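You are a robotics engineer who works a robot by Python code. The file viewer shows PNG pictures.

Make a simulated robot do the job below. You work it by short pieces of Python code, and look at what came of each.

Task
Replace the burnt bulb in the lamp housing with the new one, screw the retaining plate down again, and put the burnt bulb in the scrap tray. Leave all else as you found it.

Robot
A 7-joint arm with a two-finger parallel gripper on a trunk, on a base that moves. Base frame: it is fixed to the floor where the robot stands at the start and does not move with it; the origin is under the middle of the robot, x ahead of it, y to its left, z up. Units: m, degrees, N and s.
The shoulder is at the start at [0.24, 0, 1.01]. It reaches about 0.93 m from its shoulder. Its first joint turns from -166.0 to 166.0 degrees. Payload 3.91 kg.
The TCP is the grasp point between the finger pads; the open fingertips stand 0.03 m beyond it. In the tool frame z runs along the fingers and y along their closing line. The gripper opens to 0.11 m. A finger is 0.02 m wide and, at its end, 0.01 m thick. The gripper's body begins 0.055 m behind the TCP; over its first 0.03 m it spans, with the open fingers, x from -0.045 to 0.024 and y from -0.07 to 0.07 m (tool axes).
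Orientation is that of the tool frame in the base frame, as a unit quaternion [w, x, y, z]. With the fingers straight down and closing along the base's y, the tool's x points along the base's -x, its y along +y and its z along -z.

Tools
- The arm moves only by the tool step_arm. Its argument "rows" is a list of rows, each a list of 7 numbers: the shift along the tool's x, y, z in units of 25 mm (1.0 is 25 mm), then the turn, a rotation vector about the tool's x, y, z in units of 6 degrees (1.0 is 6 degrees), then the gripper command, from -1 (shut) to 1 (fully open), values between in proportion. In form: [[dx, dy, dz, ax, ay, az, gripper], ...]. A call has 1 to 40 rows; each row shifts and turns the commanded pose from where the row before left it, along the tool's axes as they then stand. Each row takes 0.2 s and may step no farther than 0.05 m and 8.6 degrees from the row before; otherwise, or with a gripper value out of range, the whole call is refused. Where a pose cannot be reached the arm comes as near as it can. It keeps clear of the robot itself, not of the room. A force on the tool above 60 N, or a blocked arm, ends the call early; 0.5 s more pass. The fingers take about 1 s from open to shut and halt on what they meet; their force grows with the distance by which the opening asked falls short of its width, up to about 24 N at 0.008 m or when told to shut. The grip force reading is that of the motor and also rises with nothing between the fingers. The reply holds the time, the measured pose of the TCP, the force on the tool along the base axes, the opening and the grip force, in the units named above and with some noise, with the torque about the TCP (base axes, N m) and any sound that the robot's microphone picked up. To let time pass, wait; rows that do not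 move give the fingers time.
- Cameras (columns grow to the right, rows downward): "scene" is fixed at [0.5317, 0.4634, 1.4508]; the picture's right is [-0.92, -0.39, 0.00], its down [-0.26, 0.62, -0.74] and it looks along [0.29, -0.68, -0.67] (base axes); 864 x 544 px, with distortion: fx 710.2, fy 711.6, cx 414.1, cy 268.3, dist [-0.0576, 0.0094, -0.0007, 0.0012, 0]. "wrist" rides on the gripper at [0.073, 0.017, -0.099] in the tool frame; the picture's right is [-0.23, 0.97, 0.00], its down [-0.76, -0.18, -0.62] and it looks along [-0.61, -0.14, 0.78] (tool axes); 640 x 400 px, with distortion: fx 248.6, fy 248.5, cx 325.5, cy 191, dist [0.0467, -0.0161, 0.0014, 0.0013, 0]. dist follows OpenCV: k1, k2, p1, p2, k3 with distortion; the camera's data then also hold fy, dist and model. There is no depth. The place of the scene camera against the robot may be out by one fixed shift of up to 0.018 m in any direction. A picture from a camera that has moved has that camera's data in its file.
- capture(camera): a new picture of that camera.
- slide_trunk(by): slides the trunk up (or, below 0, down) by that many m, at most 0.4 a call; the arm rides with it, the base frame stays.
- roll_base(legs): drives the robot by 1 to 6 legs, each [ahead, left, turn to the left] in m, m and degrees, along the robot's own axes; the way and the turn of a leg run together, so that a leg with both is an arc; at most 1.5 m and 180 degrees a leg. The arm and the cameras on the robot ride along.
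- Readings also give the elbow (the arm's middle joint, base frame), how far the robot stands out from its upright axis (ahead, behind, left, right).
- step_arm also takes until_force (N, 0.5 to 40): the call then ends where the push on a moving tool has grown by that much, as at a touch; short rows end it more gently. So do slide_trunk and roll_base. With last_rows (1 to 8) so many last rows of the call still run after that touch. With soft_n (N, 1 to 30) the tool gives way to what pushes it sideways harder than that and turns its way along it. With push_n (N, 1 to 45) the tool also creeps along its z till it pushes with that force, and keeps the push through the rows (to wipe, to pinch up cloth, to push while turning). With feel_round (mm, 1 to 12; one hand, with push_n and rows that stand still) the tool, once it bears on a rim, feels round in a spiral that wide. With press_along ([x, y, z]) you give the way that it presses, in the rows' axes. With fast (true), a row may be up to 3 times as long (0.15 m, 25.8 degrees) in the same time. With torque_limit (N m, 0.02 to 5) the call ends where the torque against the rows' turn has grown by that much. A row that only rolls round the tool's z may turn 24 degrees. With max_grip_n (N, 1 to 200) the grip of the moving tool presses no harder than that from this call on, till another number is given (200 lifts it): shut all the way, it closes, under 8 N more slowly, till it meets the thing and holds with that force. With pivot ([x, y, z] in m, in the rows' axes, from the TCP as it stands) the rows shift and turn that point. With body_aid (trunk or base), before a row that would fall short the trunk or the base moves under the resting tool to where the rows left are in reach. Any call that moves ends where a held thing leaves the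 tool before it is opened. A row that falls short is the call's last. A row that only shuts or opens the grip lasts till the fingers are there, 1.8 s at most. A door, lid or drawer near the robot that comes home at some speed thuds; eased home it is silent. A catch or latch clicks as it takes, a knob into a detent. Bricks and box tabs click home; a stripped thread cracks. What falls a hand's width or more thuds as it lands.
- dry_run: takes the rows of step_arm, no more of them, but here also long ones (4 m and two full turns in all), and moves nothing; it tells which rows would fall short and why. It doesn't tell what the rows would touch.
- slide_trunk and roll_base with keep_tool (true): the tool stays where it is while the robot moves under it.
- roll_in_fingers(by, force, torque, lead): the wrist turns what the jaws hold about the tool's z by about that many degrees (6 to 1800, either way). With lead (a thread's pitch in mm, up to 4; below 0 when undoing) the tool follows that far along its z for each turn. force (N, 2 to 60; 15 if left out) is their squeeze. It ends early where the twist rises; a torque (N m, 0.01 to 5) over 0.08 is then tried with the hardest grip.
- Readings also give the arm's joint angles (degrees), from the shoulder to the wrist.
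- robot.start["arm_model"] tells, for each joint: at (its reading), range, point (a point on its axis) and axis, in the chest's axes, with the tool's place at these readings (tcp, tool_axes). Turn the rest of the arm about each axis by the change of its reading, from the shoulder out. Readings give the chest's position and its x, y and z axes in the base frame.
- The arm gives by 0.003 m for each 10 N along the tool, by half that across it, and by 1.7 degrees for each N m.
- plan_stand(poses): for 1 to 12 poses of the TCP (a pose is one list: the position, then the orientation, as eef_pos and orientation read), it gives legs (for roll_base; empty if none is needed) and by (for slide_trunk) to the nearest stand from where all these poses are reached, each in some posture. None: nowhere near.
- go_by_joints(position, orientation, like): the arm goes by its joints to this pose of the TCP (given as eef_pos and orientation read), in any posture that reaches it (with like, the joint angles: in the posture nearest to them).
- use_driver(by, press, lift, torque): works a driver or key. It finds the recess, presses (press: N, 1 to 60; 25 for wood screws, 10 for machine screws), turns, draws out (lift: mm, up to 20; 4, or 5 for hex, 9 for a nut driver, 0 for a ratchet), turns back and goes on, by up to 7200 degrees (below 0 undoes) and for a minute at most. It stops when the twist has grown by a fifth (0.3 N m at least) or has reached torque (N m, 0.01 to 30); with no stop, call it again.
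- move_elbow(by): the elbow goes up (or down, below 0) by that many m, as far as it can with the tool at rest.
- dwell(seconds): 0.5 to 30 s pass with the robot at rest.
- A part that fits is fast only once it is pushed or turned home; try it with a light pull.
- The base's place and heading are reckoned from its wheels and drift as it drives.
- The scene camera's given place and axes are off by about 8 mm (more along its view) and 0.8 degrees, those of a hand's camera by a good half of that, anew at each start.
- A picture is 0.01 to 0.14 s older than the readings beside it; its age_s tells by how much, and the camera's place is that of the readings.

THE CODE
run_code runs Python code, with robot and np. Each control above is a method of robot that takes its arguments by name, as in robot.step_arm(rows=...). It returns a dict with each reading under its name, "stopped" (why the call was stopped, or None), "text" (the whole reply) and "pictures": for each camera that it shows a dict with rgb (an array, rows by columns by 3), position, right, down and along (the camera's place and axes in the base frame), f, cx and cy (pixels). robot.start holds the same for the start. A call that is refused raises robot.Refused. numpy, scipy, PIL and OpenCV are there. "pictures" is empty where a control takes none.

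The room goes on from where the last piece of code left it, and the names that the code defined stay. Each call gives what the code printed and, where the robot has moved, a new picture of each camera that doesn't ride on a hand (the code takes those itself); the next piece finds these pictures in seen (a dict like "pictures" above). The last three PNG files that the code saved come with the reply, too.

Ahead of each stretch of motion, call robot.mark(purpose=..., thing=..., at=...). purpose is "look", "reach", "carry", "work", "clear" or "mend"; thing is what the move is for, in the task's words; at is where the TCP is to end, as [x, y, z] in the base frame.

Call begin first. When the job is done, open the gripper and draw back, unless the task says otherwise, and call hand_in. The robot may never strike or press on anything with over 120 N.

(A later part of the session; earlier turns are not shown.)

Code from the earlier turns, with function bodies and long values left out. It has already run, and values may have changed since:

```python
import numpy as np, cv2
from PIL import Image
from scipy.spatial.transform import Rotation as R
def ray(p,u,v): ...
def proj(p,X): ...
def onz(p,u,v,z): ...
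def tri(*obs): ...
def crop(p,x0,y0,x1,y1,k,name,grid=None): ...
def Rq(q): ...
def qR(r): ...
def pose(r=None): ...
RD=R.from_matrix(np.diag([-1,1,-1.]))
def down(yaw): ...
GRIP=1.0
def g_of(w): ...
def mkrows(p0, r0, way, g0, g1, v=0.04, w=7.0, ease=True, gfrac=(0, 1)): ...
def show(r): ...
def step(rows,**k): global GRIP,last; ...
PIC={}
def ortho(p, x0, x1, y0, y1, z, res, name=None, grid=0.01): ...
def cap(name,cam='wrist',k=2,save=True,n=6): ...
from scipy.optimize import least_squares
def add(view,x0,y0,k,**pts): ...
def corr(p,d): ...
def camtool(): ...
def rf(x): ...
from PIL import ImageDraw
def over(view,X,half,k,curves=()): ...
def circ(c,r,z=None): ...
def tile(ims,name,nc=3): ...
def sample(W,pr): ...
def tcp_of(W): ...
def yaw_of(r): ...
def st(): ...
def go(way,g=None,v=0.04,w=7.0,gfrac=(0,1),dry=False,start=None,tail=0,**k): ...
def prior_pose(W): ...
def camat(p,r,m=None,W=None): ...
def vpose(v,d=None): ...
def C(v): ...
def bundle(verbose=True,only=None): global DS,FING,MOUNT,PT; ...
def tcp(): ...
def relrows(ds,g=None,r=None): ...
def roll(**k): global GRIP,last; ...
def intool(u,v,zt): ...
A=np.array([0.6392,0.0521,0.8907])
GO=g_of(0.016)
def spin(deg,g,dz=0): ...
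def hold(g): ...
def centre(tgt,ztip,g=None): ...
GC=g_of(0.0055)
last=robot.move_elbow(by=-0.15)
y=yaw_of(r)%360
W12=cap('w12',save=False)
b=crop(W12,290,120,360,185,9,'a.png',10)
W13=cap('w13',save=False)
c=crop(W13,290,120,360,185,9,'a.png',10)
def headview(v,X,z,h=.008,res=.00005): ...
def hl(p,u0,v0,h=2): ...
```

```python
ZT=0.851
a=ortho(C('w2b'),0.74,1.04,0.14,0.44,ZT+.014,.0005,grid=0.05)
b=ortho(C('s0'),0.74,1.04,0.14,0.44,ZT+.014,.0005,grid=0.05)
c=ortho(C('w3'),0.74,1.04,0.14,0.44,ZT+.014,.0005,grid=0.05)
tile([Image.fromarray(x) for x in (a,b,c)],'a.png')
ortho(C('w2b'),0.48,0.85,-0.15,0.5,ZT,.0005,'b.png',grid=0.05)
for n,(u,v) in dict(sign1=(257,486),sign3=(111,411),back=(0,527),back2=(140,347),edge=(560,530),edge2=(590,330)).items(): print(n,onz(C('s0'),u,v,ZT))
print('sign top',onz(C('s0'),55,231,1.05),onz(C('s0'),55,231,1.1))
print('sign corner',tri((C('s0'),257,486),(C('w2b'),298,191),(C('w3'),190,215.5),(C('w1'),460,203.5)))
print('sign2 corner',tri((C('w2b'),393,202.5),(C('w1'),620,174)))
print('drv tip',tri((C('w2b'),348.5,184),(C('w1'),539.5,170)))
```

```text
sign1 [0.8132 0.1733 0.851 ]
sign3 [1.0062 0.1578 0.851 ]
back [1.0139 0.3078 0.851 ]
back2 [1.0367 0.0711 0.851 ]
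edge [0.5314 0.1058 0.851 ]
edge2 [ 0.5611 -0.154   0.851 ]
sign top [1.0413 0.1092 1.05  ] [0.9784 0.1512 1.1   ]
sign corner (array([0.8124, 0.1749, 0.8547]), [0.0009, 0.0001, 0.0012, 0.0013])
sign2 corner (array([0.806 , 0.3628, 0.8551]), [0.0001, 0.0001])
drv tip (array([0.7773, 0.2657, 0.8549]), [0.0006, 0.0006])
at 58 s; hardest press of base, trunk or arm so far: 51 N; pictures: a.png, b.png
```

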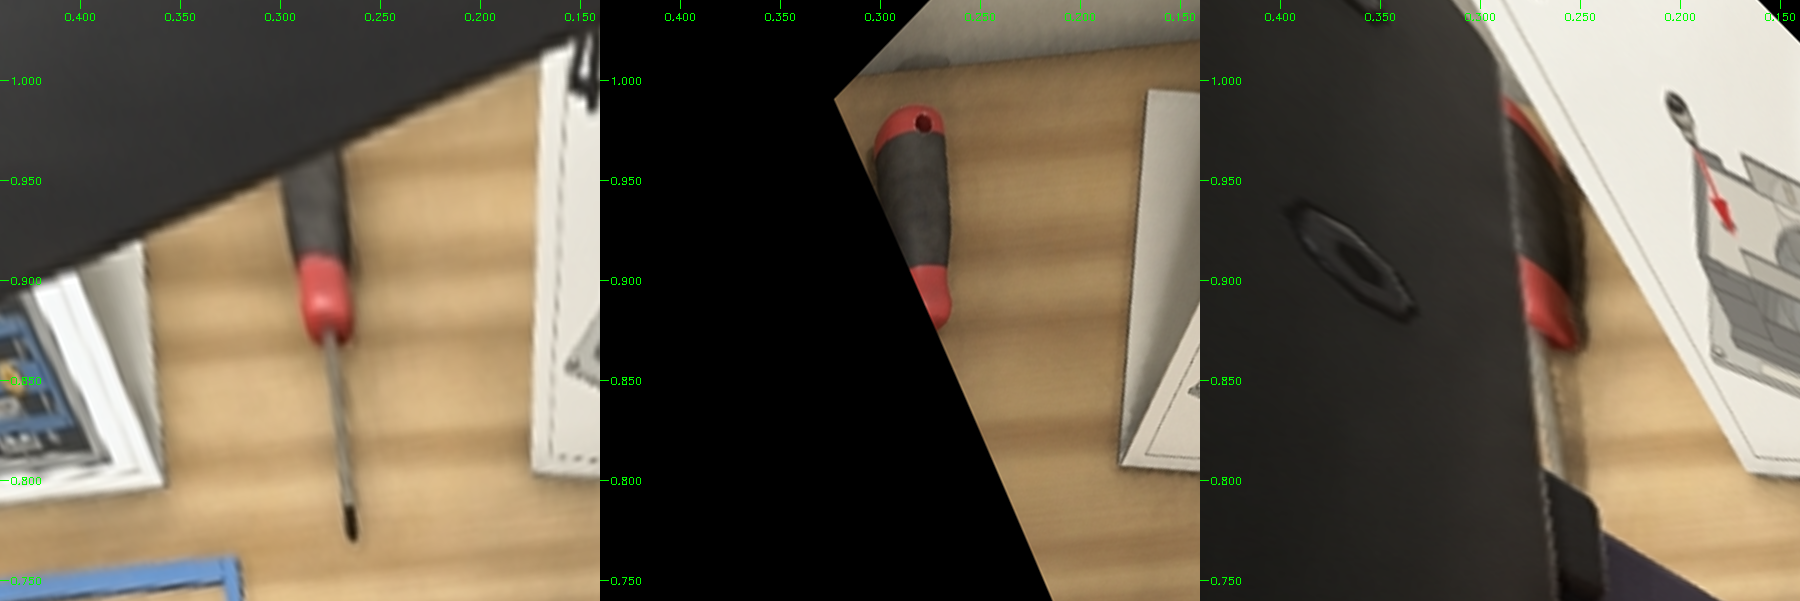

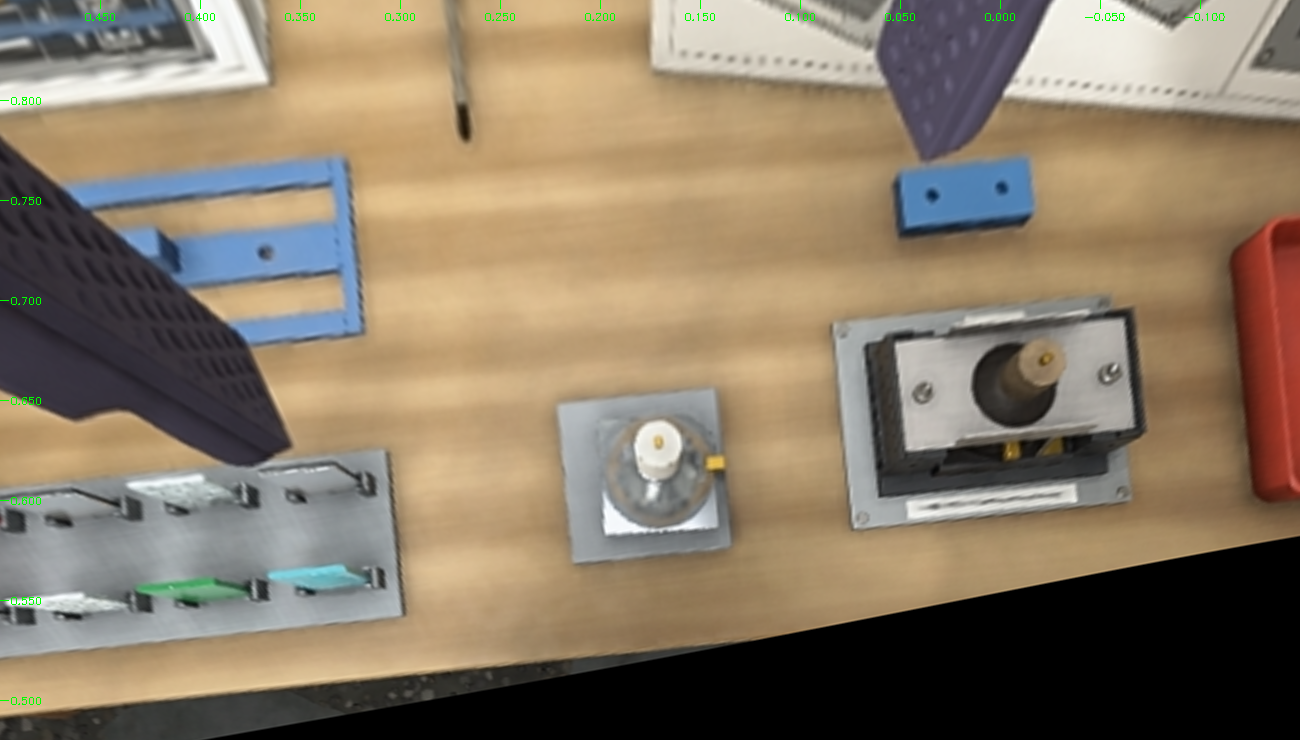

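```python
def ori(yaw,pitch):  # pitch>0: fingers lean toward the heading 'yaw'
    return R.from_euler('z',yaw,degrees=True)*R.from_euler('y',-pitch,degrees=True)*RD
print(ori(5,20).apply([0,0,1]),ori(5,20).apply([1,0,0]))
robot.mark(purpose='reach',thing='screwdriver',at=[0.927,0.280,0.885])
last=robot.slide_trunk(by=0.15); show(last); st()
def longdry(way,start=None):
    p,r=start or tcp(); rows=[]
    for q,s_ in way:
        q=np.array(q,float); rows.append([*map(float,r.inv().apply(q-p)/.025),*map(float,np.degrees((r.inv()*s_).as_rotvec())/6),GRIP]); p,r=q,s_
    print(robot.dry_run(rows=rows)['text'])
way=[([0.87,0.275,1.0],ori(5.5,20)),([0.927,0.280,0.885],ori(5.5,20)),([0.80,0.27,1.0],ori(5.5,20)),([0.65,0.26,1.0],ori(95,20)),([0.58,0.258,0.96],ori(186,20)),([0.578,0.258,0.885],ori(186,20)),([0.56,0.256,0.95],ori(186,10))]
longdry(way)
```

```text
[ 0.3407  0.0298 -0.9397] [-0.9361 -0.0819 -0.342 ]
t 60.4 pos [0.6385 0.0523 1.07  ] z [ 0.0016 -0.0012 -1.    ] y [-0.9608 -0.2773 -0.0012] F [0.1, -0.2, 1.0] T [-0.02, 0.01, 0.03] w 0.0159 gf 0.0 stop None
   joints [-69.2, 100.4, 77.3, 120.4, 74.6, 95.4, 20.8] elbow [0.3998, 0.317, 1.2308]
   >> hardest press of base, trunk or arm so far: 51 N
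   >> stops so far: 1
   tcp [0.639  0.0522 1.0697] tip [0.639  0.0522 1.0397] yaw 106.04 z [ 0.0003 -0.0005 -1.    ]
every row is in reach
at 60 s; hardest press of base, trunk or arm so far: 51 N; pictures: scene
```

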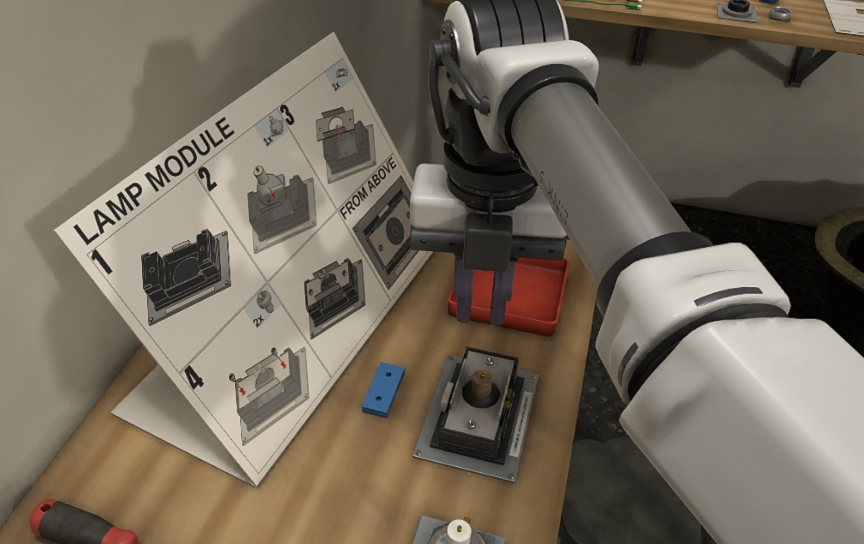

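```python
S15=cap('s15','scene',save=False,n=10)
tile([crop(PIC[v],458,410,486,438,14,'a.png',5) for v in ('s0','s15')],'a.png',4)
print(ori(186,-87).apply([0,0,1]),ori(186,-87).apply([1,0,0]))
way=[([0.58,0.258,0.96],ori(150,20)),([0.578,0.258,0.885],ori(186,20)),([0.55,0.255,0.95],ori(186,0)),([0.50,0.25,0.92],ori(186,-45)),([0.47,0.246,0.872],ori(186,-86)),([0.545,0.254,0.867],ori(186,-86)),([0.545,0.254,0.95],ori(186,-80)),([0.6,0.15,1.1],ori(150,-30)),([0.639,0.052,1.08],ori(110,0))]
longdry(way)
print(robot.plan_stand(poses=[[*p,*qR(r)] for p,r in way[1:6]])['text'])
# own FK, to see where the links go
am=robot.start['arm_model']
def fk(q,chest):
    T=np.eye(4); pts=[]
    for i in range(7):
        a=np.array(am['axis'][i]);a/=np.linalg.norm(a);pt=np.array(am['point'][i]);pts.append(T[:3,:3]@pt+T[:3,3]+chest)
        Ri=R.from_rotvec(a*np.radians(q[i]-am['at'][i])).as_matrix(); Ti=np.eye(4);Ti[:3,:3]=Ri;Ti[:3,3]=pt-Ri@pt; T=T@Ti
    return T[:3,:3]@np.array(am['tcp'])+T[:3,3]+chest, R.from_matrix(T[:3,:3]@np.array(am['tool_axes']).T),np.array(pts)
print(fk(last['joint angles'],np.array(last['chest position'])))
```

```text
[ 0.9932  0.1044 -0.0523] [0.052  0.0055 0.9986]
would fall short: row 4, 5, 6, 7, 8 (row 4: the arm would meet the robot's body; short by 0.033 m and 24.0 degrees; another posture of the arm reaches the last pose; with body_aid the robot looks for a place from which the rows are in reach)
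legs: [[0.075, -0.15, 0.0]]
by: 0.0
(array([0.6395, 0.0515, 1.0692]), Rotation.from_matrix(array([[ 0.2775, -0.9607,  0.0014],
                            [-0.9607, -0.2775, -0.0004],
                            [ 0.0007, -0.0013, -1.    ]])), array([[ 0.24  , -0.0005,  1.258 ],
       [ 0.24  , -0.0005,  1.158 ],
       [ 0.2778,  0.0988,  1.1775],
       [ 0.3974,  0.317 ,  1.2307],
       [ 0.4929,  0.2464,  1.2509],
       [ 0.6392,  0.0515,  1.2742],
       [ 0.6393,  0.0515,  1.2042]]))
at 60 s; hardest press of base, trunk or arm so far: 51 N; pictures: scene, a.png
```

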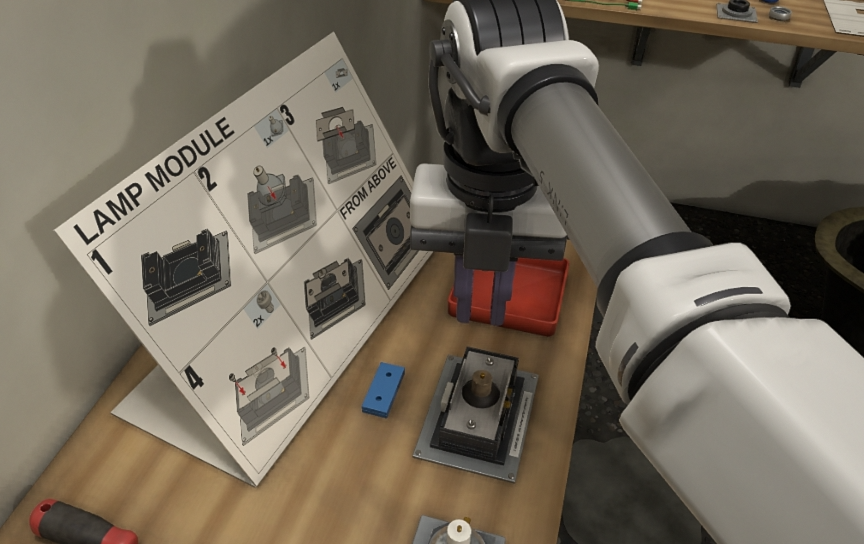

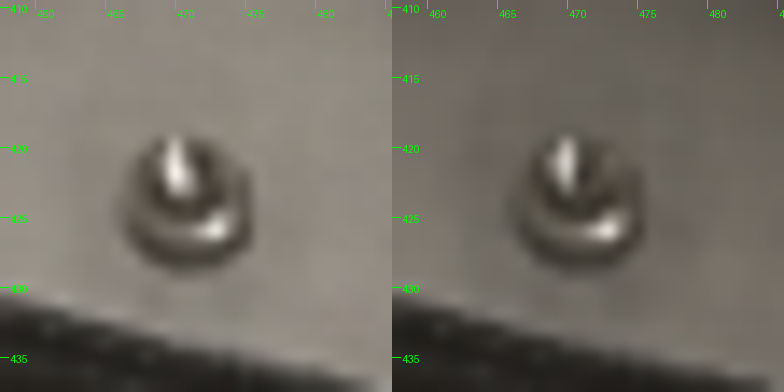

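```python
way=[([0.58,0.258,0.96],ori(150,20)),([0.578,0.258,0.885],ori(186,20)),([0.55,0.255,0.95],ori(186,0)),([0.50,0.25,0.92],ori(186,-45)),([0.47,0.246,0.872],ori(186,-86)),([0.545,0.254,0.867],ori(186,-86)),([0.545,0.254,0.95],ori(186,-80)),([0.6,0.15,1.1],ori(150,-30)),([0.639,0.052,1.08],ori(110,0)),([0.648,-0.032,1.08],ori(110,0)),([0.75,0.0,0.89],ori(96,0)),([0.68,-0.2,0.95],ori(96,0))]
for b in ([.08,0],[.12,0],[.16,0],[.2,0],[.08,.08],[.12,.08]):
    print(b,end=' '); longdry([(np.array(p)+[*b,0],r) for p,r in way])
```

```text
[0.08, 0] would fall short: row 5, 6, 7, 8 (row 5: the arm would meet the robot's body; short by 0.056 m and 41.0 degrees; another posture of the arm reaches the last pose; with body_aid the robot looks for a place from which the rows are in reach)
[0.12, 0] would fall short: row 5, 6, 7, 8 (row 5: the arm would meet the robot's body; short by 0.041 m and 30.0 degrees; another posture of the arm reaches the last pose; with body_aid the robot looks for a place from which the rows are in reach)
[0.16, 0] would fall short: row 5, 6, 7 (row 5: the arm would meet the robot's body; short by 0.034 m and 24.0 degrees; another posture of the arm reaches the last pose; with body_aid the robot looks for a place from which the rows are in reach)
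[0.2, 0] would fall short: row 5, 6, 7 (row 5: the arm would meet the robot's body; short by 0.023 m and 16.0 degrees; another posture of the arm reaches the last pose; with body_aid the robot looks for a place from which the rows are in reach)
[0.08, 0.08] would fall short: row 4, 5, 6, 7, 8 (row 4: the arm would meet the robot's body; short by 0.005 m and 4.0 degrees; another posture of the arm reaches the last pose; with body_aid the robot looks for a place from which the rows are in reach)
[0.12, 0.08] would fall short: row 5, 6, 7, 8 (row 5: the arm would meet the robot's body; short by 0.045 m and 33.0 degrees; another posture of the arm reaches the last pose; with body_aid the robot looks for a place from which the rows are in reach)
at 60 s; hardest press of base, trunk or arm so far: 51 N; pictures: scene
```

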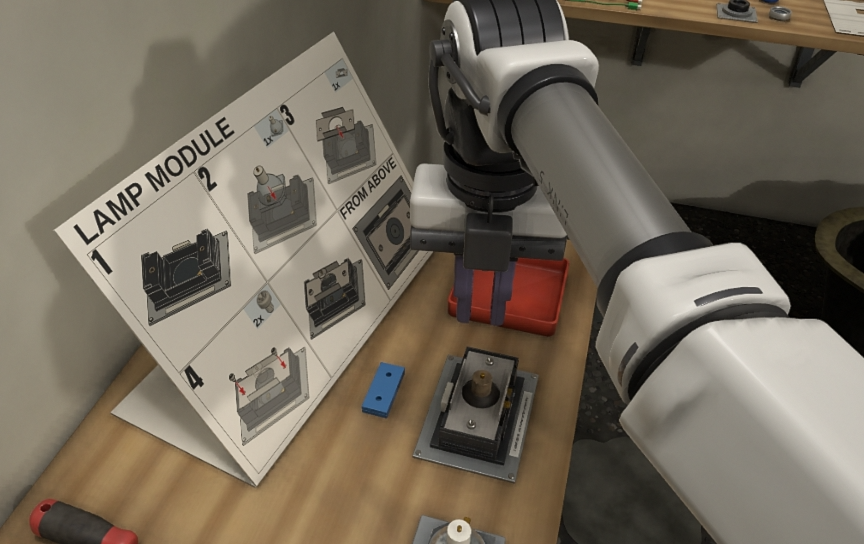

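```python
RNG=np.array(am['range']); CH=np.array(last['chest position'])
def ik(p,r,q0,chest,wq=1e-3,elb=None):
    def f(q):
        pp,rr,pts=fk(q,chest); o=[(pp-p)*100,(rr*r.inv()).as_rotvec()*20,(q-q0)*wq]
        if elb is not None: o.append([(pts[3][2]-elb)*1.0])
        return np.concatenate(o)
    s=least_squares(f,np.clip(q0,RNG[:,0]+.1,RNG[:,1]-.1),bounds=(RNG[:,0],RNG[:,1])); pp,rr,pts=fk(s.x,chest)
    return s.x,np.linalg.norm(pp-p)+.2*(rr*r.inv()).magnitude(),pts
np.set_printoptions(linewidth=160)
for b in (0,.15):
    q=np.array(last['joint angles']); print('back',b)
    for p,r in way[:9]:
        q,e,pts=ik(np.array(p),r,q,CH-[b,0,0]); print(q.round(0),round(e,4),'elbow',pts[3].round(2),'wrist',pts[5].round(2))
for b in ([0,0],[.05,0],[.1,0],[.15,0],[.2,0],[.25,0],[.3,0],[.15,-.1],[.15,.1]):
    print(b,[robot.plan_stand(poses=[[*(np.array(p)+[*b,0]),*qR(r)]])['text'].replace('\n',' ') for p,r in way[4:6]])
```

```text
back 0
[-85. 100.  98. 112.  85.  99.   3.] 0.0 elbow [0.31 0.35 1.22] wrist [0.64 0.22 1.15]
[-85.  92. 104. 105.  82.  94. -26.] 0.0 elbow [0.31 0.35 1.17] wrist [0.65 0.27 1.08]
[-101.   94.   93.  124.   88.   86.  -28.] 0.0 elbow [0.2  0.36 1.18] wrist [0.55 0.25 1.15]
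[-141.   75.  106.  146.  123.   50.  -17.] 0.0 elbow [-0.01  0.24  1.05] wrist [0.36 0.23 1.06]
[-156.   73.  138.  133.  143.  -15.   -6.] 0.0 elbow [-0.06  0.16  1.03] wrist [0.27 0.22 0.89]
[-150.   60.  132.  129.  143.   -4.   -4.] 0.0 elbow [-0.01  0.17  0.96] wrist [0.34 0.23 0.88]
[-149.   63.  119.  141.  139.   15.  -11.] 0.0 elbow [-0.01  0.19  0.98] wrist [0.34 0.23 0.99]
[-104.  100.   73.  132.   71.   66.    0.] 0.0 elbow [0.18 0.35 1.23] wrist [0.51 0.2  1.28]
[-71. 111.  81. 120.  68.  87.  20.] 0.0 elbow [0.38 0.3  1.29] wrist [0.64 0.05 1.28]
back 0.15
[-62.  96.  98.  81.  87. 103.  12.] 0.0 elbow [0.29 0.3  1.19] wrist [0.64 0.22 1.15]
[-61.  88. 100.  72.  83.  99. -17.] 0.0 elbow [0.29 0.3  1.14] wrist [0.65 0.27 1.08]
[-78.  91.  91.  98.  89.  88. -26.] 0.0 elbow [0.2  0.34 1.16] wrist [0.55 0.25 1.16]
[-110.   69.   97.  130.  132.   58.  -31.] 0.0 elbow [0.01 0.33 1.02] wrist [0.36 0.23 1.06]
[-143.   47.  125.  125.  155.    7.  -12.] 0.0 elbow [-0.09  0.17  0.9 ] wrist [0.27 0.22 0.89]
[-128.   39.  114.  116.  156.   11.  -11.] 0.0 elbow [-0.02  0.19  0.87] wrist [0.34 0.23 0.88]
[-121.   44.  101.  127.  152.   30.  -17.] 0.0 elbow [-0.01  0.23  0.89] wrist [0.34 0.23 0.99]
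[-77.  87.  70. 108.  87.  80.  -1.] 0.0 elbow [0.2  0.34 1.15] wrist [0.51 0.2  1.28]
[-50.  97.  78.  88.  83. 102.  30.] 0.0 elbow [0.35 0.25 1.21] wrist [0.64 0.05 1.28]
[0, 0] ['legs: [] by: -0.1', 'legs: [[-0.075, 0.075, 0.0]] by: 0.0']
[0.05, 0] ['legs: [[-0.075, -0.075, 0.0]] by: 0.0', 'legs: [] by: -0.1']
[0.1, 0] ['legs: [] by: -0.1', 'legs: [] by: 0.0']
[0.15, 0] ['legs: [] by: -0.1', 'legs: [] by: 0.0']
[0.2, 0] ['legs: [] by: 0.0', 'legs: [] by: 0.0']
[0.25, 0] ['legs: [] by: 0.0', 'legs: [] by: 0.0']
[0.3, 0] ['legs: [] by: 0.0', 'legs: [] by: 0.0']
[0.15, -0.1] ['legs: [] by: 0.0', 'legs: [] by: 0.0']
[0.15, 0.1] ['legs: [] by: 0.0', 'legs: [] by: 0.0']
at 60 s; hardest press of base, trunk or arm so far: 51 N; pictures: scene
```

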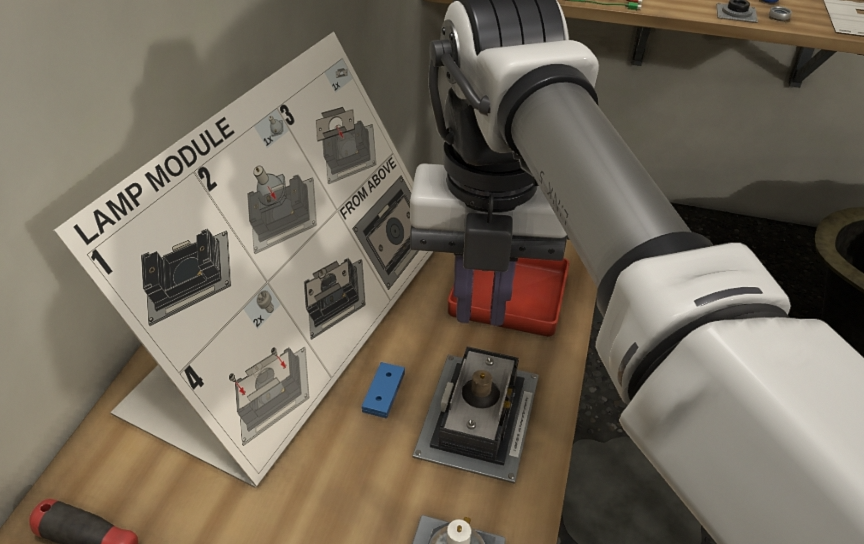

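```python
def ld(way,start=None):
    p,r=start or T0; rows=[]
    for q,s_ in way:
        q=np.array(q,float); rows.append([*map(float,r.inv().apply(q-p)/.025),*map(float,np.degrees((r.inv()*s_).as_rotvec())/6),GRIP]); p,r=q,s_
    return robot.dry_run(rows=rows)['text'][:120]
T0=tcp()
way=[([0.58,0.258,0.96],ori(150,20)),([0.578,0.258,0.885],ori(186,20)),([0.55,0.255,0.895],ori(186,0)),([0.545,0.254,0.89],ori(186,-45)),([0.545,0.254,0.867],ori(186,-86)),([0.56,0.254,0.95],ori(186,-80)),([0.62,0.15,1.08],ori(150,-30)),([0.639,0.052,1.08],ori(110,0)),([0.648,-0.032,1.08],ori(110,0))]
for dz in (0,.08,.15):
  for b in ([0,0],[.05,0],[.1,0],[.15,0],[.2,0],[.25,0],[.15,-.1],[.1,.1]):
    print(b,dz,ld([(np.array(p)+[*b,dz if i<6 else 0],r) for i,(p,r) in enumerate(way)]))
```

```text
[0, 0] 0 would fall short: row 4, 5, 6, 7, 8, 9 (row 4: the arm would meet the robot's body; short by 0.002 m and 12.0 degrees; a
[0.05, 0] 0 would fall short: row 5, 6, 7 (row 5: the arm would meet the robot's body; short by 0.02 m and 36.0 degrees; another pos
[0.1, 0] 0 would fall short: row 5, 6, 7 (row 5: the arm would meet the robot's body; short by 0.015 m and 27.0 degrees; another po
[0.15, 0] 0 would fall short: row 5, 6 (row 5: the arm would meet the robot's body; short by 0.009 m and 16.0 degrees; another postu
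[0.2, 0] 0 every row is in reach
[0.25, 0] 0 every row is in reach
[0.15, -0.1] 0 would fall short: row 5, 6 (row 5: the arm would meet the robot's body; short by 0.01 m and 18.0 degrees; another postur
[0.1, 0.1] 0 would fall short: row 5, 6, 7 (row 5: the arm would meet the robot's body; short by 0.014 m and 24.0 degrees; another po
[0, 0] 0.08 would fall short: row 4, 5, 6, 7 (row 4: the arm would meet the robot's body; short by 0.003 m and 18.0 degrees; another
[0.05, 0] 0.08 would fall short: row 5, 6, 7 (row 5: the arm would meet the robot's body; short by 0.021 m and 38.0 degrees; another po
[0.1, 0] 0.08 would fall short: row 5, 6 (row 5: the arm would meet the robot's body; short by 0.011 m and 19.0 degrees; another postu
[0.15, 0] 0.08 would fall short: row 5 (row 5: the arm would meet the robot's body; short by 0.003 m and 6.0 degrees; another posture o
[0.2, 0] 0.08 every row is in reach
[0.25, 0] 0.08 every row is in reach
[0.15, -0.1] 0.08 would fall short: row 5 (row 5: the arm would meet the robot's body; short by 0.003 m and 5.0 degrees; another posture o
[0.1, 0.1] 0.08 would fall short: row 5, 6, 7 (row 5: the arm would meet the robot's body; short by 0.009 m and 16.0 degrees; another po
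[0, 0] 0.15 would fall short: row 4, 5, 6, 7 (row 4: the arm would meet the robot's body; short by 0.003 m and 18.0 degrees; another
[0.05, 0] 0.15 would fall short: row 5 (row 5: the arm would meet the robot's body; short by 0.022 m and 41.0 degrees; another posture 
[0.1, 0] 0.15 every row is in reach
[0.15, 0] 0.15 every row is in reach
[0.2, 0] 0.15 every row is in reach
[0.25, 0] 0.15 every row is in reach
[0.15, -0.1] 0.15 every row is in reach
[0.1, 0.1] 0.15 every row is in reach
at 60 s; hardest press of base, trunk or arm so far: 51 N; pictures: scene
```

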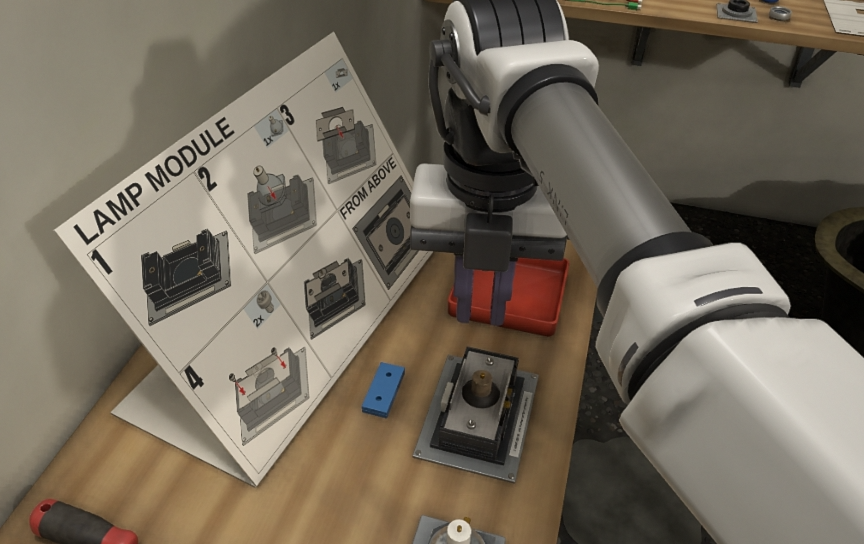

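```python
for sk in (0,-14,14):
  way=[([0.58,0.258,0.96],ori(150,20)),([0.578,0.258,0.885],ori(186+sk,20)),([0.55,0.255,0.895],ori(186+sk,0)),([0.545,0.254,0.89],ori(186+sk,-45)),([0.545,0.254,0.867],ori(186+sk,-86)),([0.56,0.254,0.95],ori(186+sk,-80)),([0.62,0.15,1.08],ori(150,-30)),([0.639,0.052,1.08],ori(110,0)),([0.648,-0.032,1.08],ori(110,0)),([0.75,0.0,0.89],ori(96,0)),([0.67,-0.19,0.95],ori(96,0))]
  for b in ([.14,0],[.16,0],[.18,0],[.2,0],[.22,0]):
    print(sk,b,ld([(np.array(p)+[*b,0],r) for i,(p,r) in enumerate(way)]))
```

```text
0 [0.14, 0] would fall short: row 5, 6 (row 5: the arm would meet the robot's body; short by 0.009 m and 16.0 degrees; another postu
0 [0.16, 0] would fall short: row 5, 6 (row 5: the arm would meet the robot's body; short by 0.008 m and 13.0 degrees; another postu
0 [0.18, 0] every row is in reach
0 [0.2, 0] every row is in reach
0 [0.22, 0] would fall short: row 10 (row 10: the arm is stretched; short by 0.013 m and 1.0 degrees; another posture of the arm rea
-14 [0.14, 0] every row is in reach
-14 [0.16, 0] every row is in reach
-14 [0.18, 0] every row is in reach
-14 [0.2, 0] every row is in reach
-14 [0.22, 0] would fall short: row 10 (row 10: the arm is stretched; short by 0.015 m and 1.0 degrees; another posture of the arm rea
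14 [0.14, 0] would fall short: row 5, 7, 8, 9, 10, 11 (row 5: joint 5 at its end (1 is at the shoulder); short by 0.016 m and 29.0 de
14 [0.16, 0] would fall short: row 5, 6, 7 (row 5: joint 5 at its end (1 is at the shoulder); short by 0.017 m and 30.0 degrees; anot
14 [0.18, 0] would fall short: row 5, 6, 7 (row 5: joint 5 at its end (1 is at the shoulder); short by 0.017 m and 30.0 degrees; anot
14 [0.2, 0] would fall short: row 5, 6, 7 (row 5: joint 5 at its end (1 is at the shoulder); short by 0.017 m and 30.0 degrees; anot
14 [0.22, 0] would fall short: row 5, 6, 7, 10 (row 5: joint 5 at its end (1 is at the shoulder); short by 0.016 m and 29.0 degrees;
at 60 s; hardest press of base, trunk or arm so far: 51 N; pictures: scene
```

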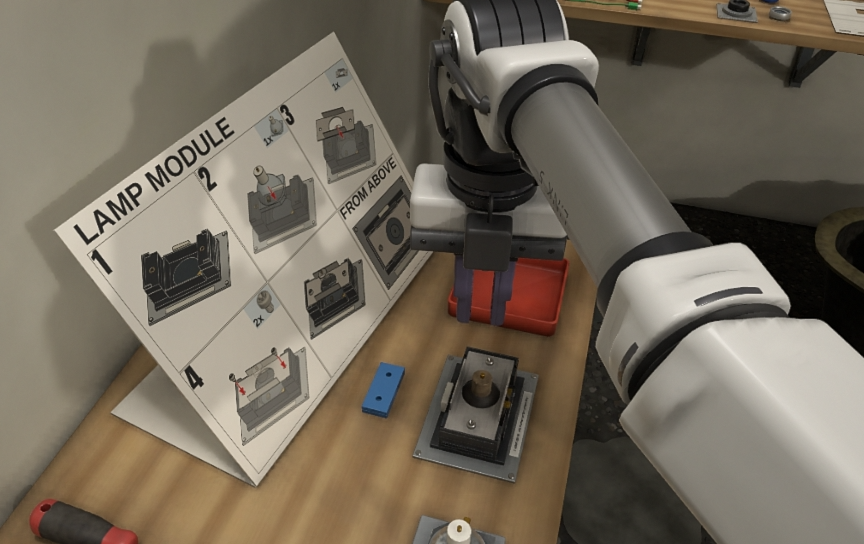

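```python
ortho(C('w3'),-0.9,0.7,-0.7,0.9,0.0,.002,'b.png',grid=0.1)
robot.mark(purpose='reach',thing='screwdriver',at=[0.927,0.280,0.885])
go([([0.72,0.21,1.05],ori(45,5)),([0.83,0.27,1.01],ori(5.5,15))],g=g_of(0.06),w=8)
W16=cap('w16')
```

```text
t 63.7 pos [0.8295 0.2712 1.0106] z [ 0.2591  0.0208 -0.9656] y [-0.0981  0.9952 -0.0049] F [0.6, 0.2, 0.2] T [-0.03, 0.0, -0.01] w 0.0596 gf 0.0 stop None
   joints [-65.5, 90.6, 83.1, 78.6, 95.4, 82.6, 161.3] elbow [0.4224, 0.313, 1.1671]
   >> joints allow a turn about the tool's z of: [10.0, -340.0]
   >> hardest press of base, trunk or arm so far: 51 N
   >> stops so far: 1
   tcp [0.8303 0.2707 1.0108] tip [0.838  0.2713 0.9818] yaw 5.59 z [ 0.2581  0.0204 -0.9659]
at 64 s; hardest press of base, trunk or arm so far: 51 N; pictures: scene, b.png, w16.png
```

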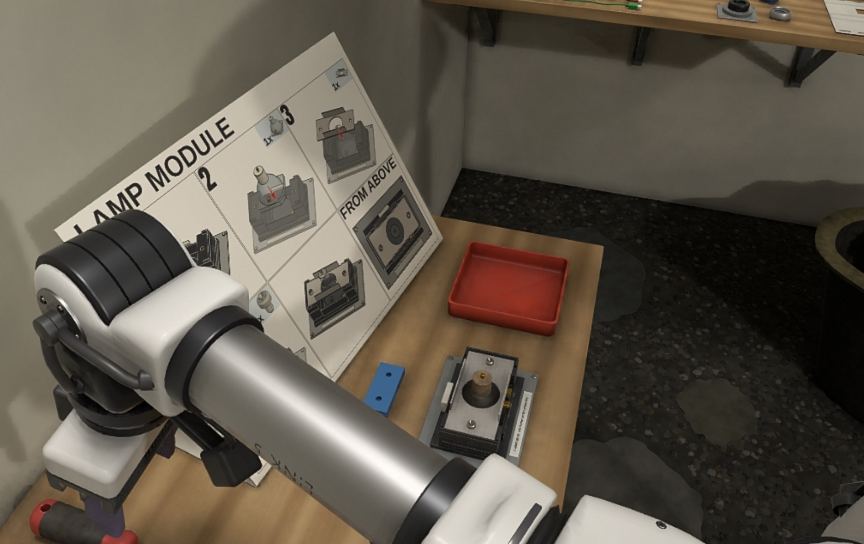

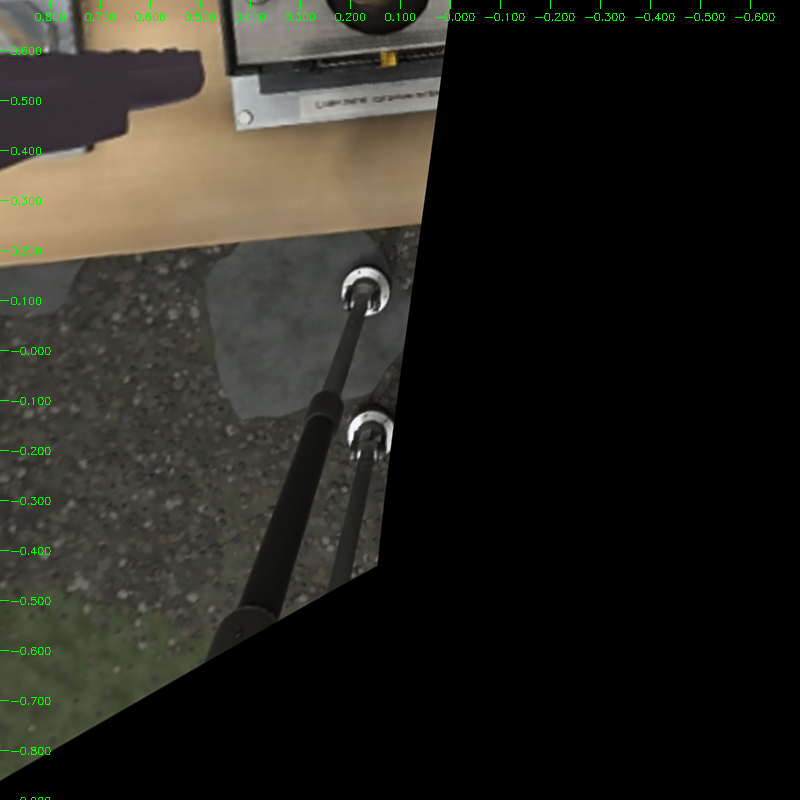

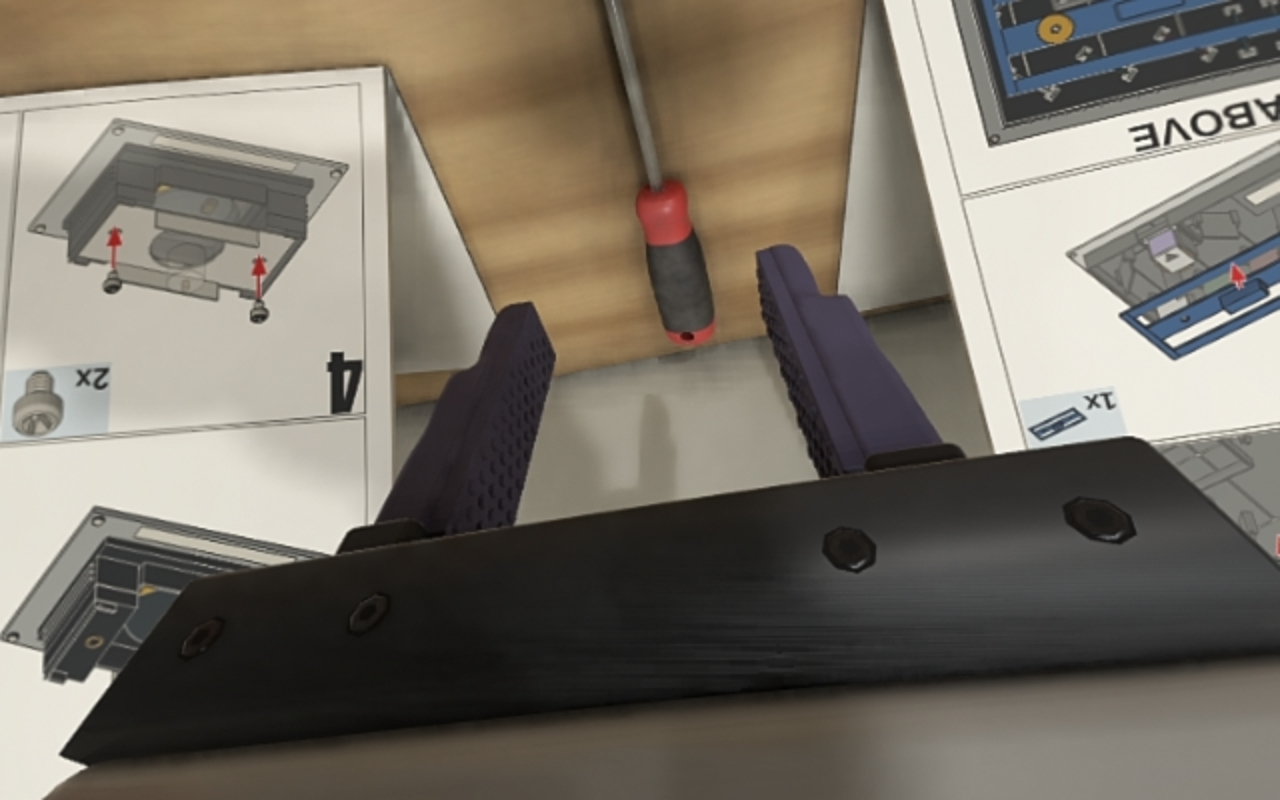

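```python
a=ortho(C('w16'),0.78,1.03,0.22,0.34,0.866,.00025,grid=0.01)
b=ortho(C('s0'),0.78,1.03,0.22,0.34,0.866,.00025,grid=0.01)
c=ortho(C('w2b'),0.78,1.03,0.22,0.34,0.866,.00025,grid=0.01)
tile([Image.fromarray(x) for x in (a,b,c)],'a.png')
c=C('w16')
for n,(u,v) in dict(s1a=(192,33),s1b=(247,155),s2a=(432,0),s2b=(420,145)).items(): print(n,onz(c,u,v,ZT))
# side edge of sign 2 in its vertical side plane
a,b=onz(c,432,0,ZT),onz(c,420,145,ZT); n=np.cross(b-a,[0,0,1])
for u,v in ((441,0),(470,110),(495,225)):
    o,d=ray(c,u,v); print('sign2 edge',o+d*((a-o)@n)/(d@n))
a,b=onz(c,192,33,ZT),onz(c,247,155,ZT); n=np.cross(b-a,[0,0,1])
for u,v in ((194,100),(196,240)):
    o,d=ray(c,u,v); print('sign1 edge',o+d*((a-o)@n)/(d@n))
print('hole',tri((c,343.7,168),(C('s0'),45,507)))
crop(W16,0,170,70,230,14,'b.png')
```

```text
s1a [0.8144 0.1737 0.851 ]
s1b [0.9526 0.1646 0.851 ]
s2a [0.8203 0.3651 0.851 ]
s2b [0.9758 0.3838 0.851 ]
sign2 edge [0.8146 0.3644 0.8701]
sign2 edge [0.854  0.3691 0.9442]
sign2 edge [0.8985 0.3745 1.0074]
sign1 edge [0.8424 0.1719 0.9004]
sign1 edge [0.8952 0.1684 0.9954]
hole (array([0.9648, 0.2837, 0.8829]), [0.0002, 0.0002])
at 64 s; hardest press of base, trunk or arm so far: 51 N; pictures: a.png, b.png
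```

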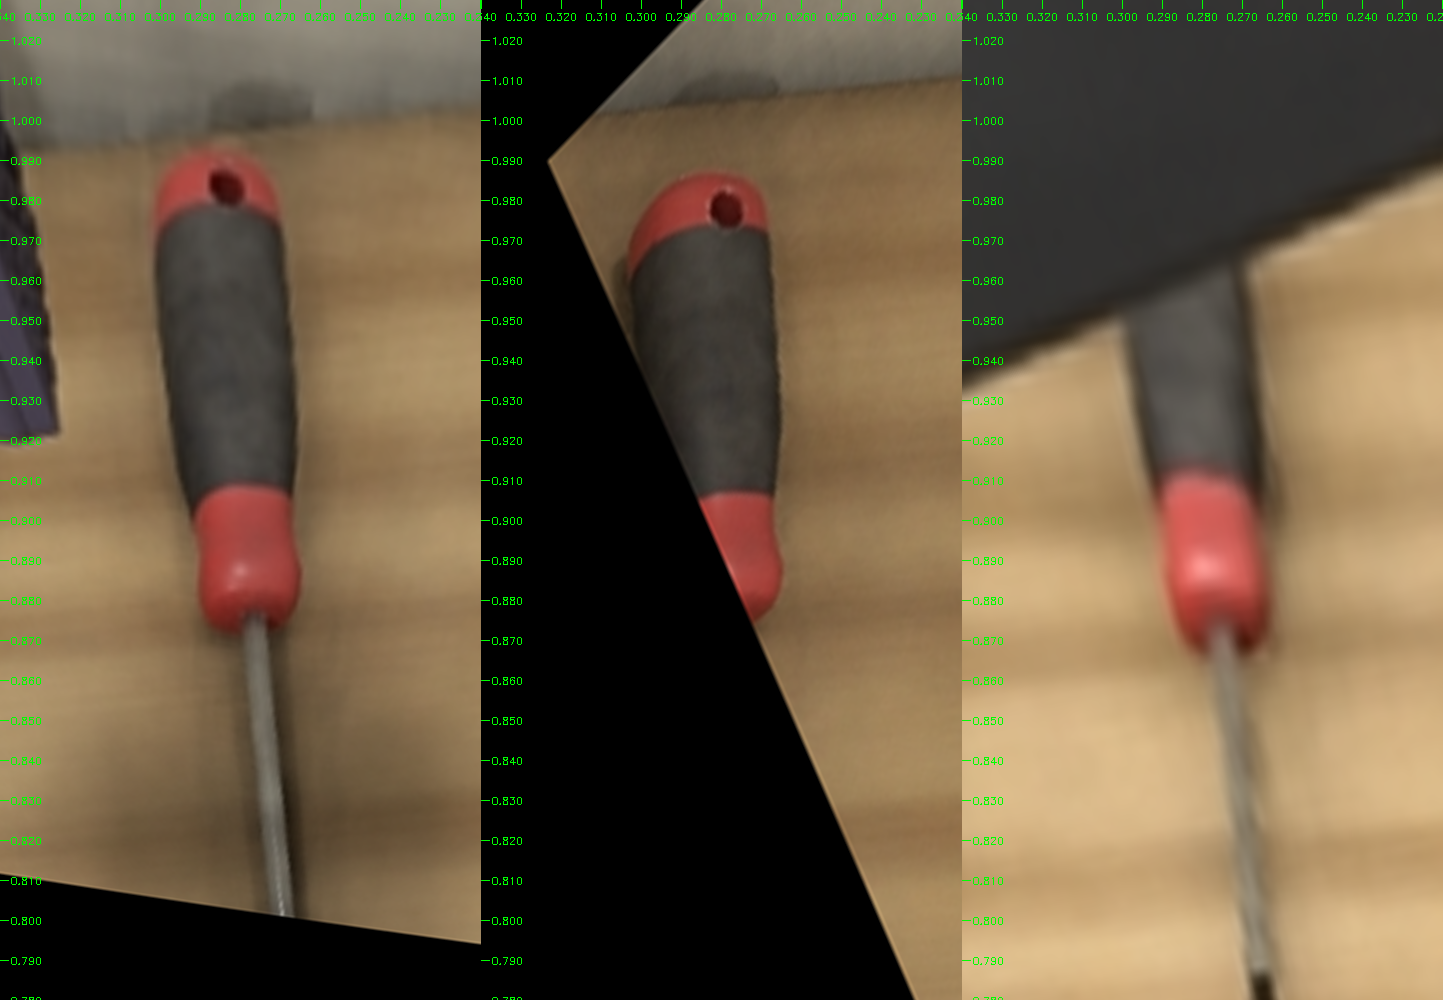

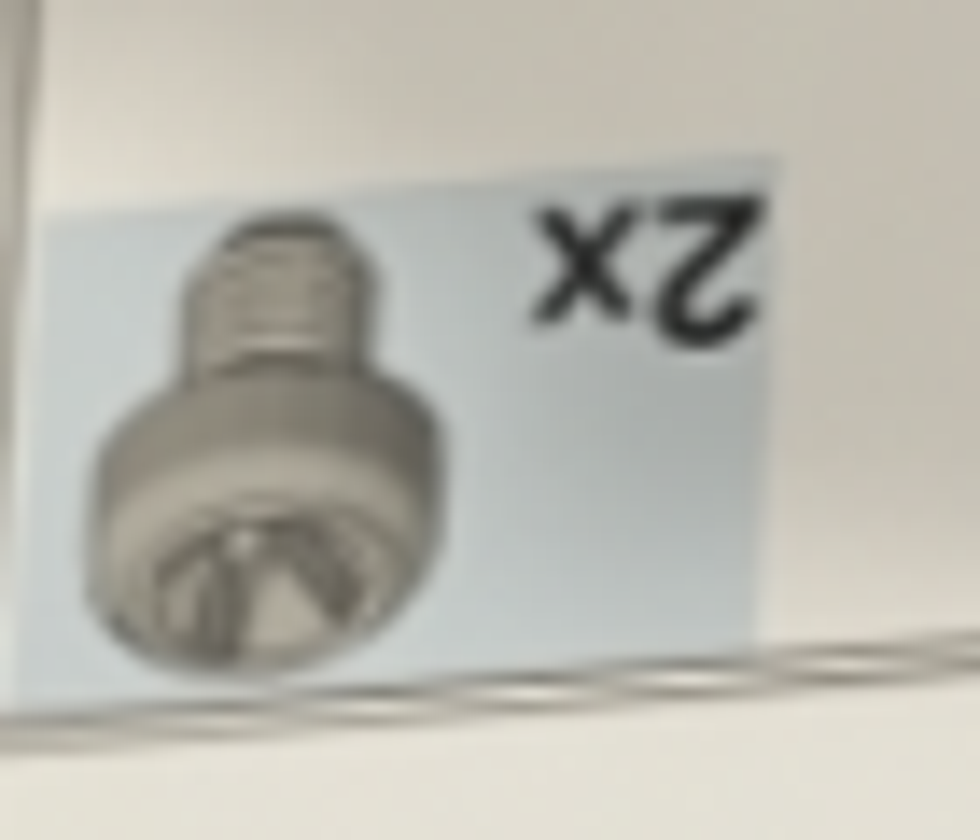

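```python
RG=ori(6,20); PG=np.array([0.9425,0.2832,0.8575])-RG.apply([0,0,.03])
way=[(PG-RG.apply([0,0,.06]),RG),(PG,RG)]
d=go(way,g=g_of(0.052),v=0.03,dry=True)
if 'every row' in d['text']:
    go(way[:1]+[(PG-RG.apply([0,0,.02]),RG)],g=g_of(0.052),v=0.03)
    W17=cap('w17')
```

```text
7 every row is in reach
t 65.3 pos [0.9255 0.2804 0.9027] z [ 0.3409  0.0419 -0.9392] y [-0.0969  0.9952  0.0092] F [0.8, -0.6, 0.0] T [0.03, 0.03, 0.02] w 0.0518 gf 0.1 stop None
   joints [-50.4, 82.4, 86.6, 53.2, 101.8, 68.4, 170.9] elbow [0.4949, 0.2526, 1.1114]
   >> joints allow a turn about the tool's z of: [0.0, -350.0]
   >> hardest press of base, trunk or arm so far: 51 N
   >> stops so far: 1
   tcp [0.9257 0.28   0.9029] tip [0.9359 0.2813 0.8748] yaw 5.65 z [ 0.3407  0.0428 -0.9392]
at 65 s; hardest press of base, trunk or arm so far: 51 N; pictures: scene, w17.png
```

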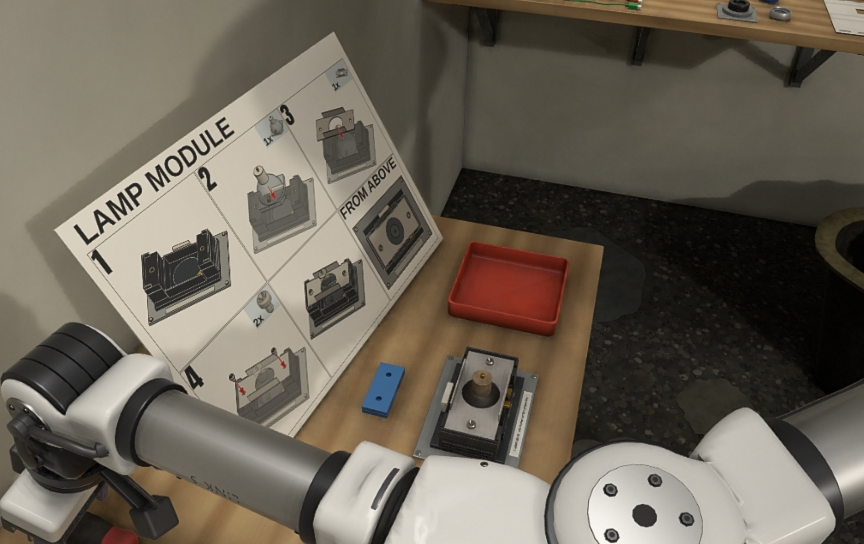

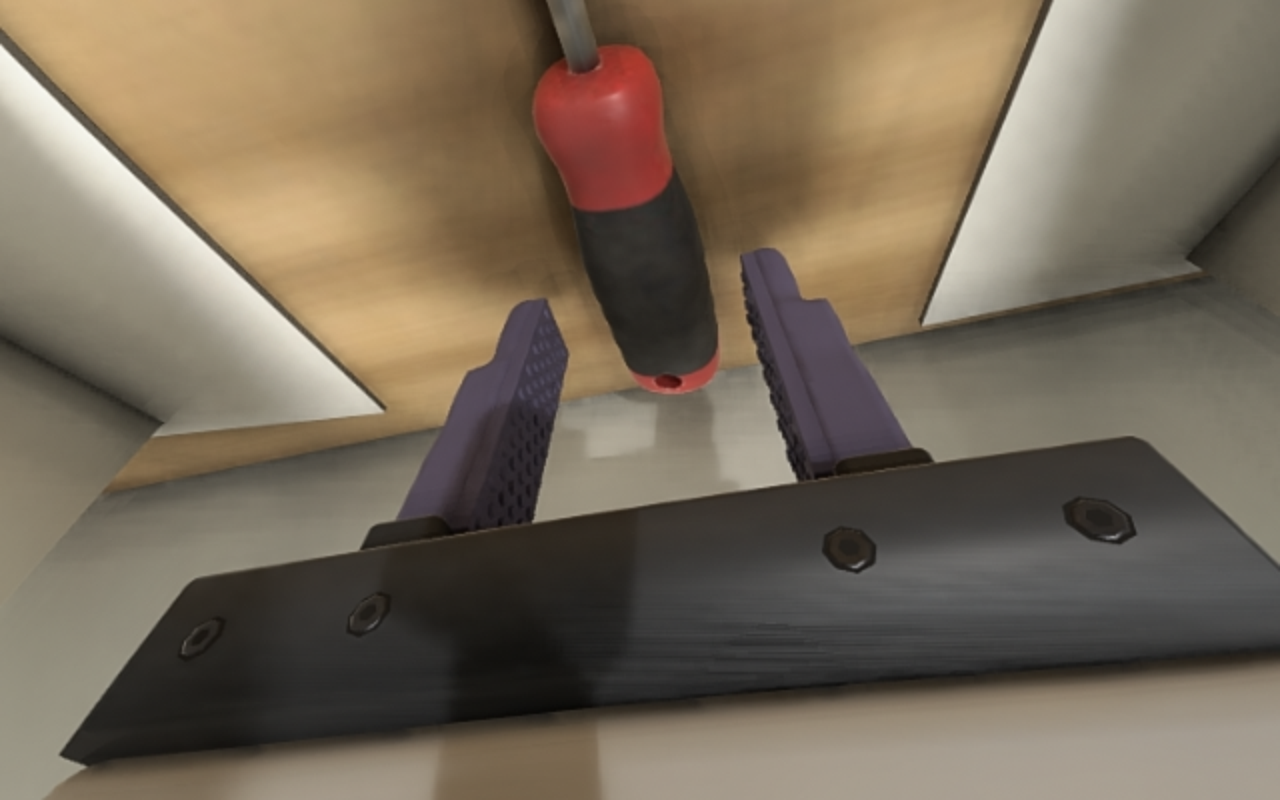

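```python
print('collar',tri((C('w17'),292,31.5),(C('w16'),327.5,93.5)),'hole',tri((C('w17'),334,190.5),(C('w16'),343.7,168),(C('s0'),45,507)))
go([(PG,RG)],v=0.01,until_force=4)
step(hold(-1)); PGa,RGa=st()
W18=cap('w18',save=False)
robot.mark(purpose='carry',thing='screwdriver, to the front edge for a grip from behind',at=[0.56,0.256,0.885])
step(relrows([[0,0,.004],[-.002,0,.008],[-.004,0,.01]]),until_force=8); st()
W19=cap('w19')
```

```text
collar (array([0.8808, 0.2764, 0.8563]), [0.0005, 0.0005]) hole (array([0.9654, 0.2836, 0.8822]), [0.0002, 0.0002, 0.0003])
t 66.6 pos [0.9327 0.2826 0.8855] z [ 0.3354  0.0362 -0.9414] y [-0.1093  0.994  -0.0008] F [-1.5, 0.4, 0.5] T [-0.01, 0.01, -0.02] w 0.0518 gf 0.0 stop None
   joints [-48.0, 86.3, 96.2, 48.4, 91.1, 63.3, 172.5] elbow [0.5067, 0.2419, 1.1249]
   >> joints allow a turn about the tool's z of: [0.0, -340.0]
   >> hardest press of base, trunk or arm so far: 51 N
   >> stops so far: 1
   tcp [0.9332 0.282  0.8863] tip [0.9433 0.283  0.858 ] yaw 6.26 z [ 0.3354  0.0349 -0.9414]
t 67.5 pos [0.9334 0.2835 0.886 ] z [ 0.3355  0.0342 -0.9414] y [-0.109   0.994  -0.0027] F [0.6, -0.6, 0.0] T [0.0, -0.03, 0.02] w 0.0325 gf 24.0 stop None
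   joints [-48.0, 86.2, 96.1, 48.4, 91.2, 63.3, 172.5] elbow [0.5067, 0.2419, 1.1249]
   >> mean force: [-0.12, 0.24, -0.07]
   >> joints allow a turn about the tool's z of: [0.0, -340.0]
   >> hardest press of base, trunk or arm so far: 51 N
   >> stops so far: 1
   tcp [0.9332 0.283  0.8853] tip [0.9432 0.2841 0.857 ] yaw 6.26 z [ 0.3353  0.0344 -0.9415]
t 68.9 pos [0.9262 0.2826 0.9098] z [ 0.3374  0.034  -0.9407] y [-0.107   0.9943 -0.0025] F [-1.3, 0.4, -0.8] T [0.0, -0.03, -0.02] w 0.0325 gf 24.0 stop None
   joints [-50.1, 88.3, 95.7, 52.3, 90.9, 64.8, 170.8] elbow [0.4968, 0.2518, 1.1331]
   >> joints allow a turn about the tool's z of: [0.0, -340.0]
   >> hardest press of base, trunk or arm so far: 51 N
   >> stops so far: 1
   tcp [0.9259 0.2822 0.9098] tip [0.936  0.2832 0.8816] yaw 6.14 z [ 0.336   0.0343 -0.9412]
at 69 s; hardest press of base, trunk or arm so far: 51 N; pictures: scene, w19.png
```

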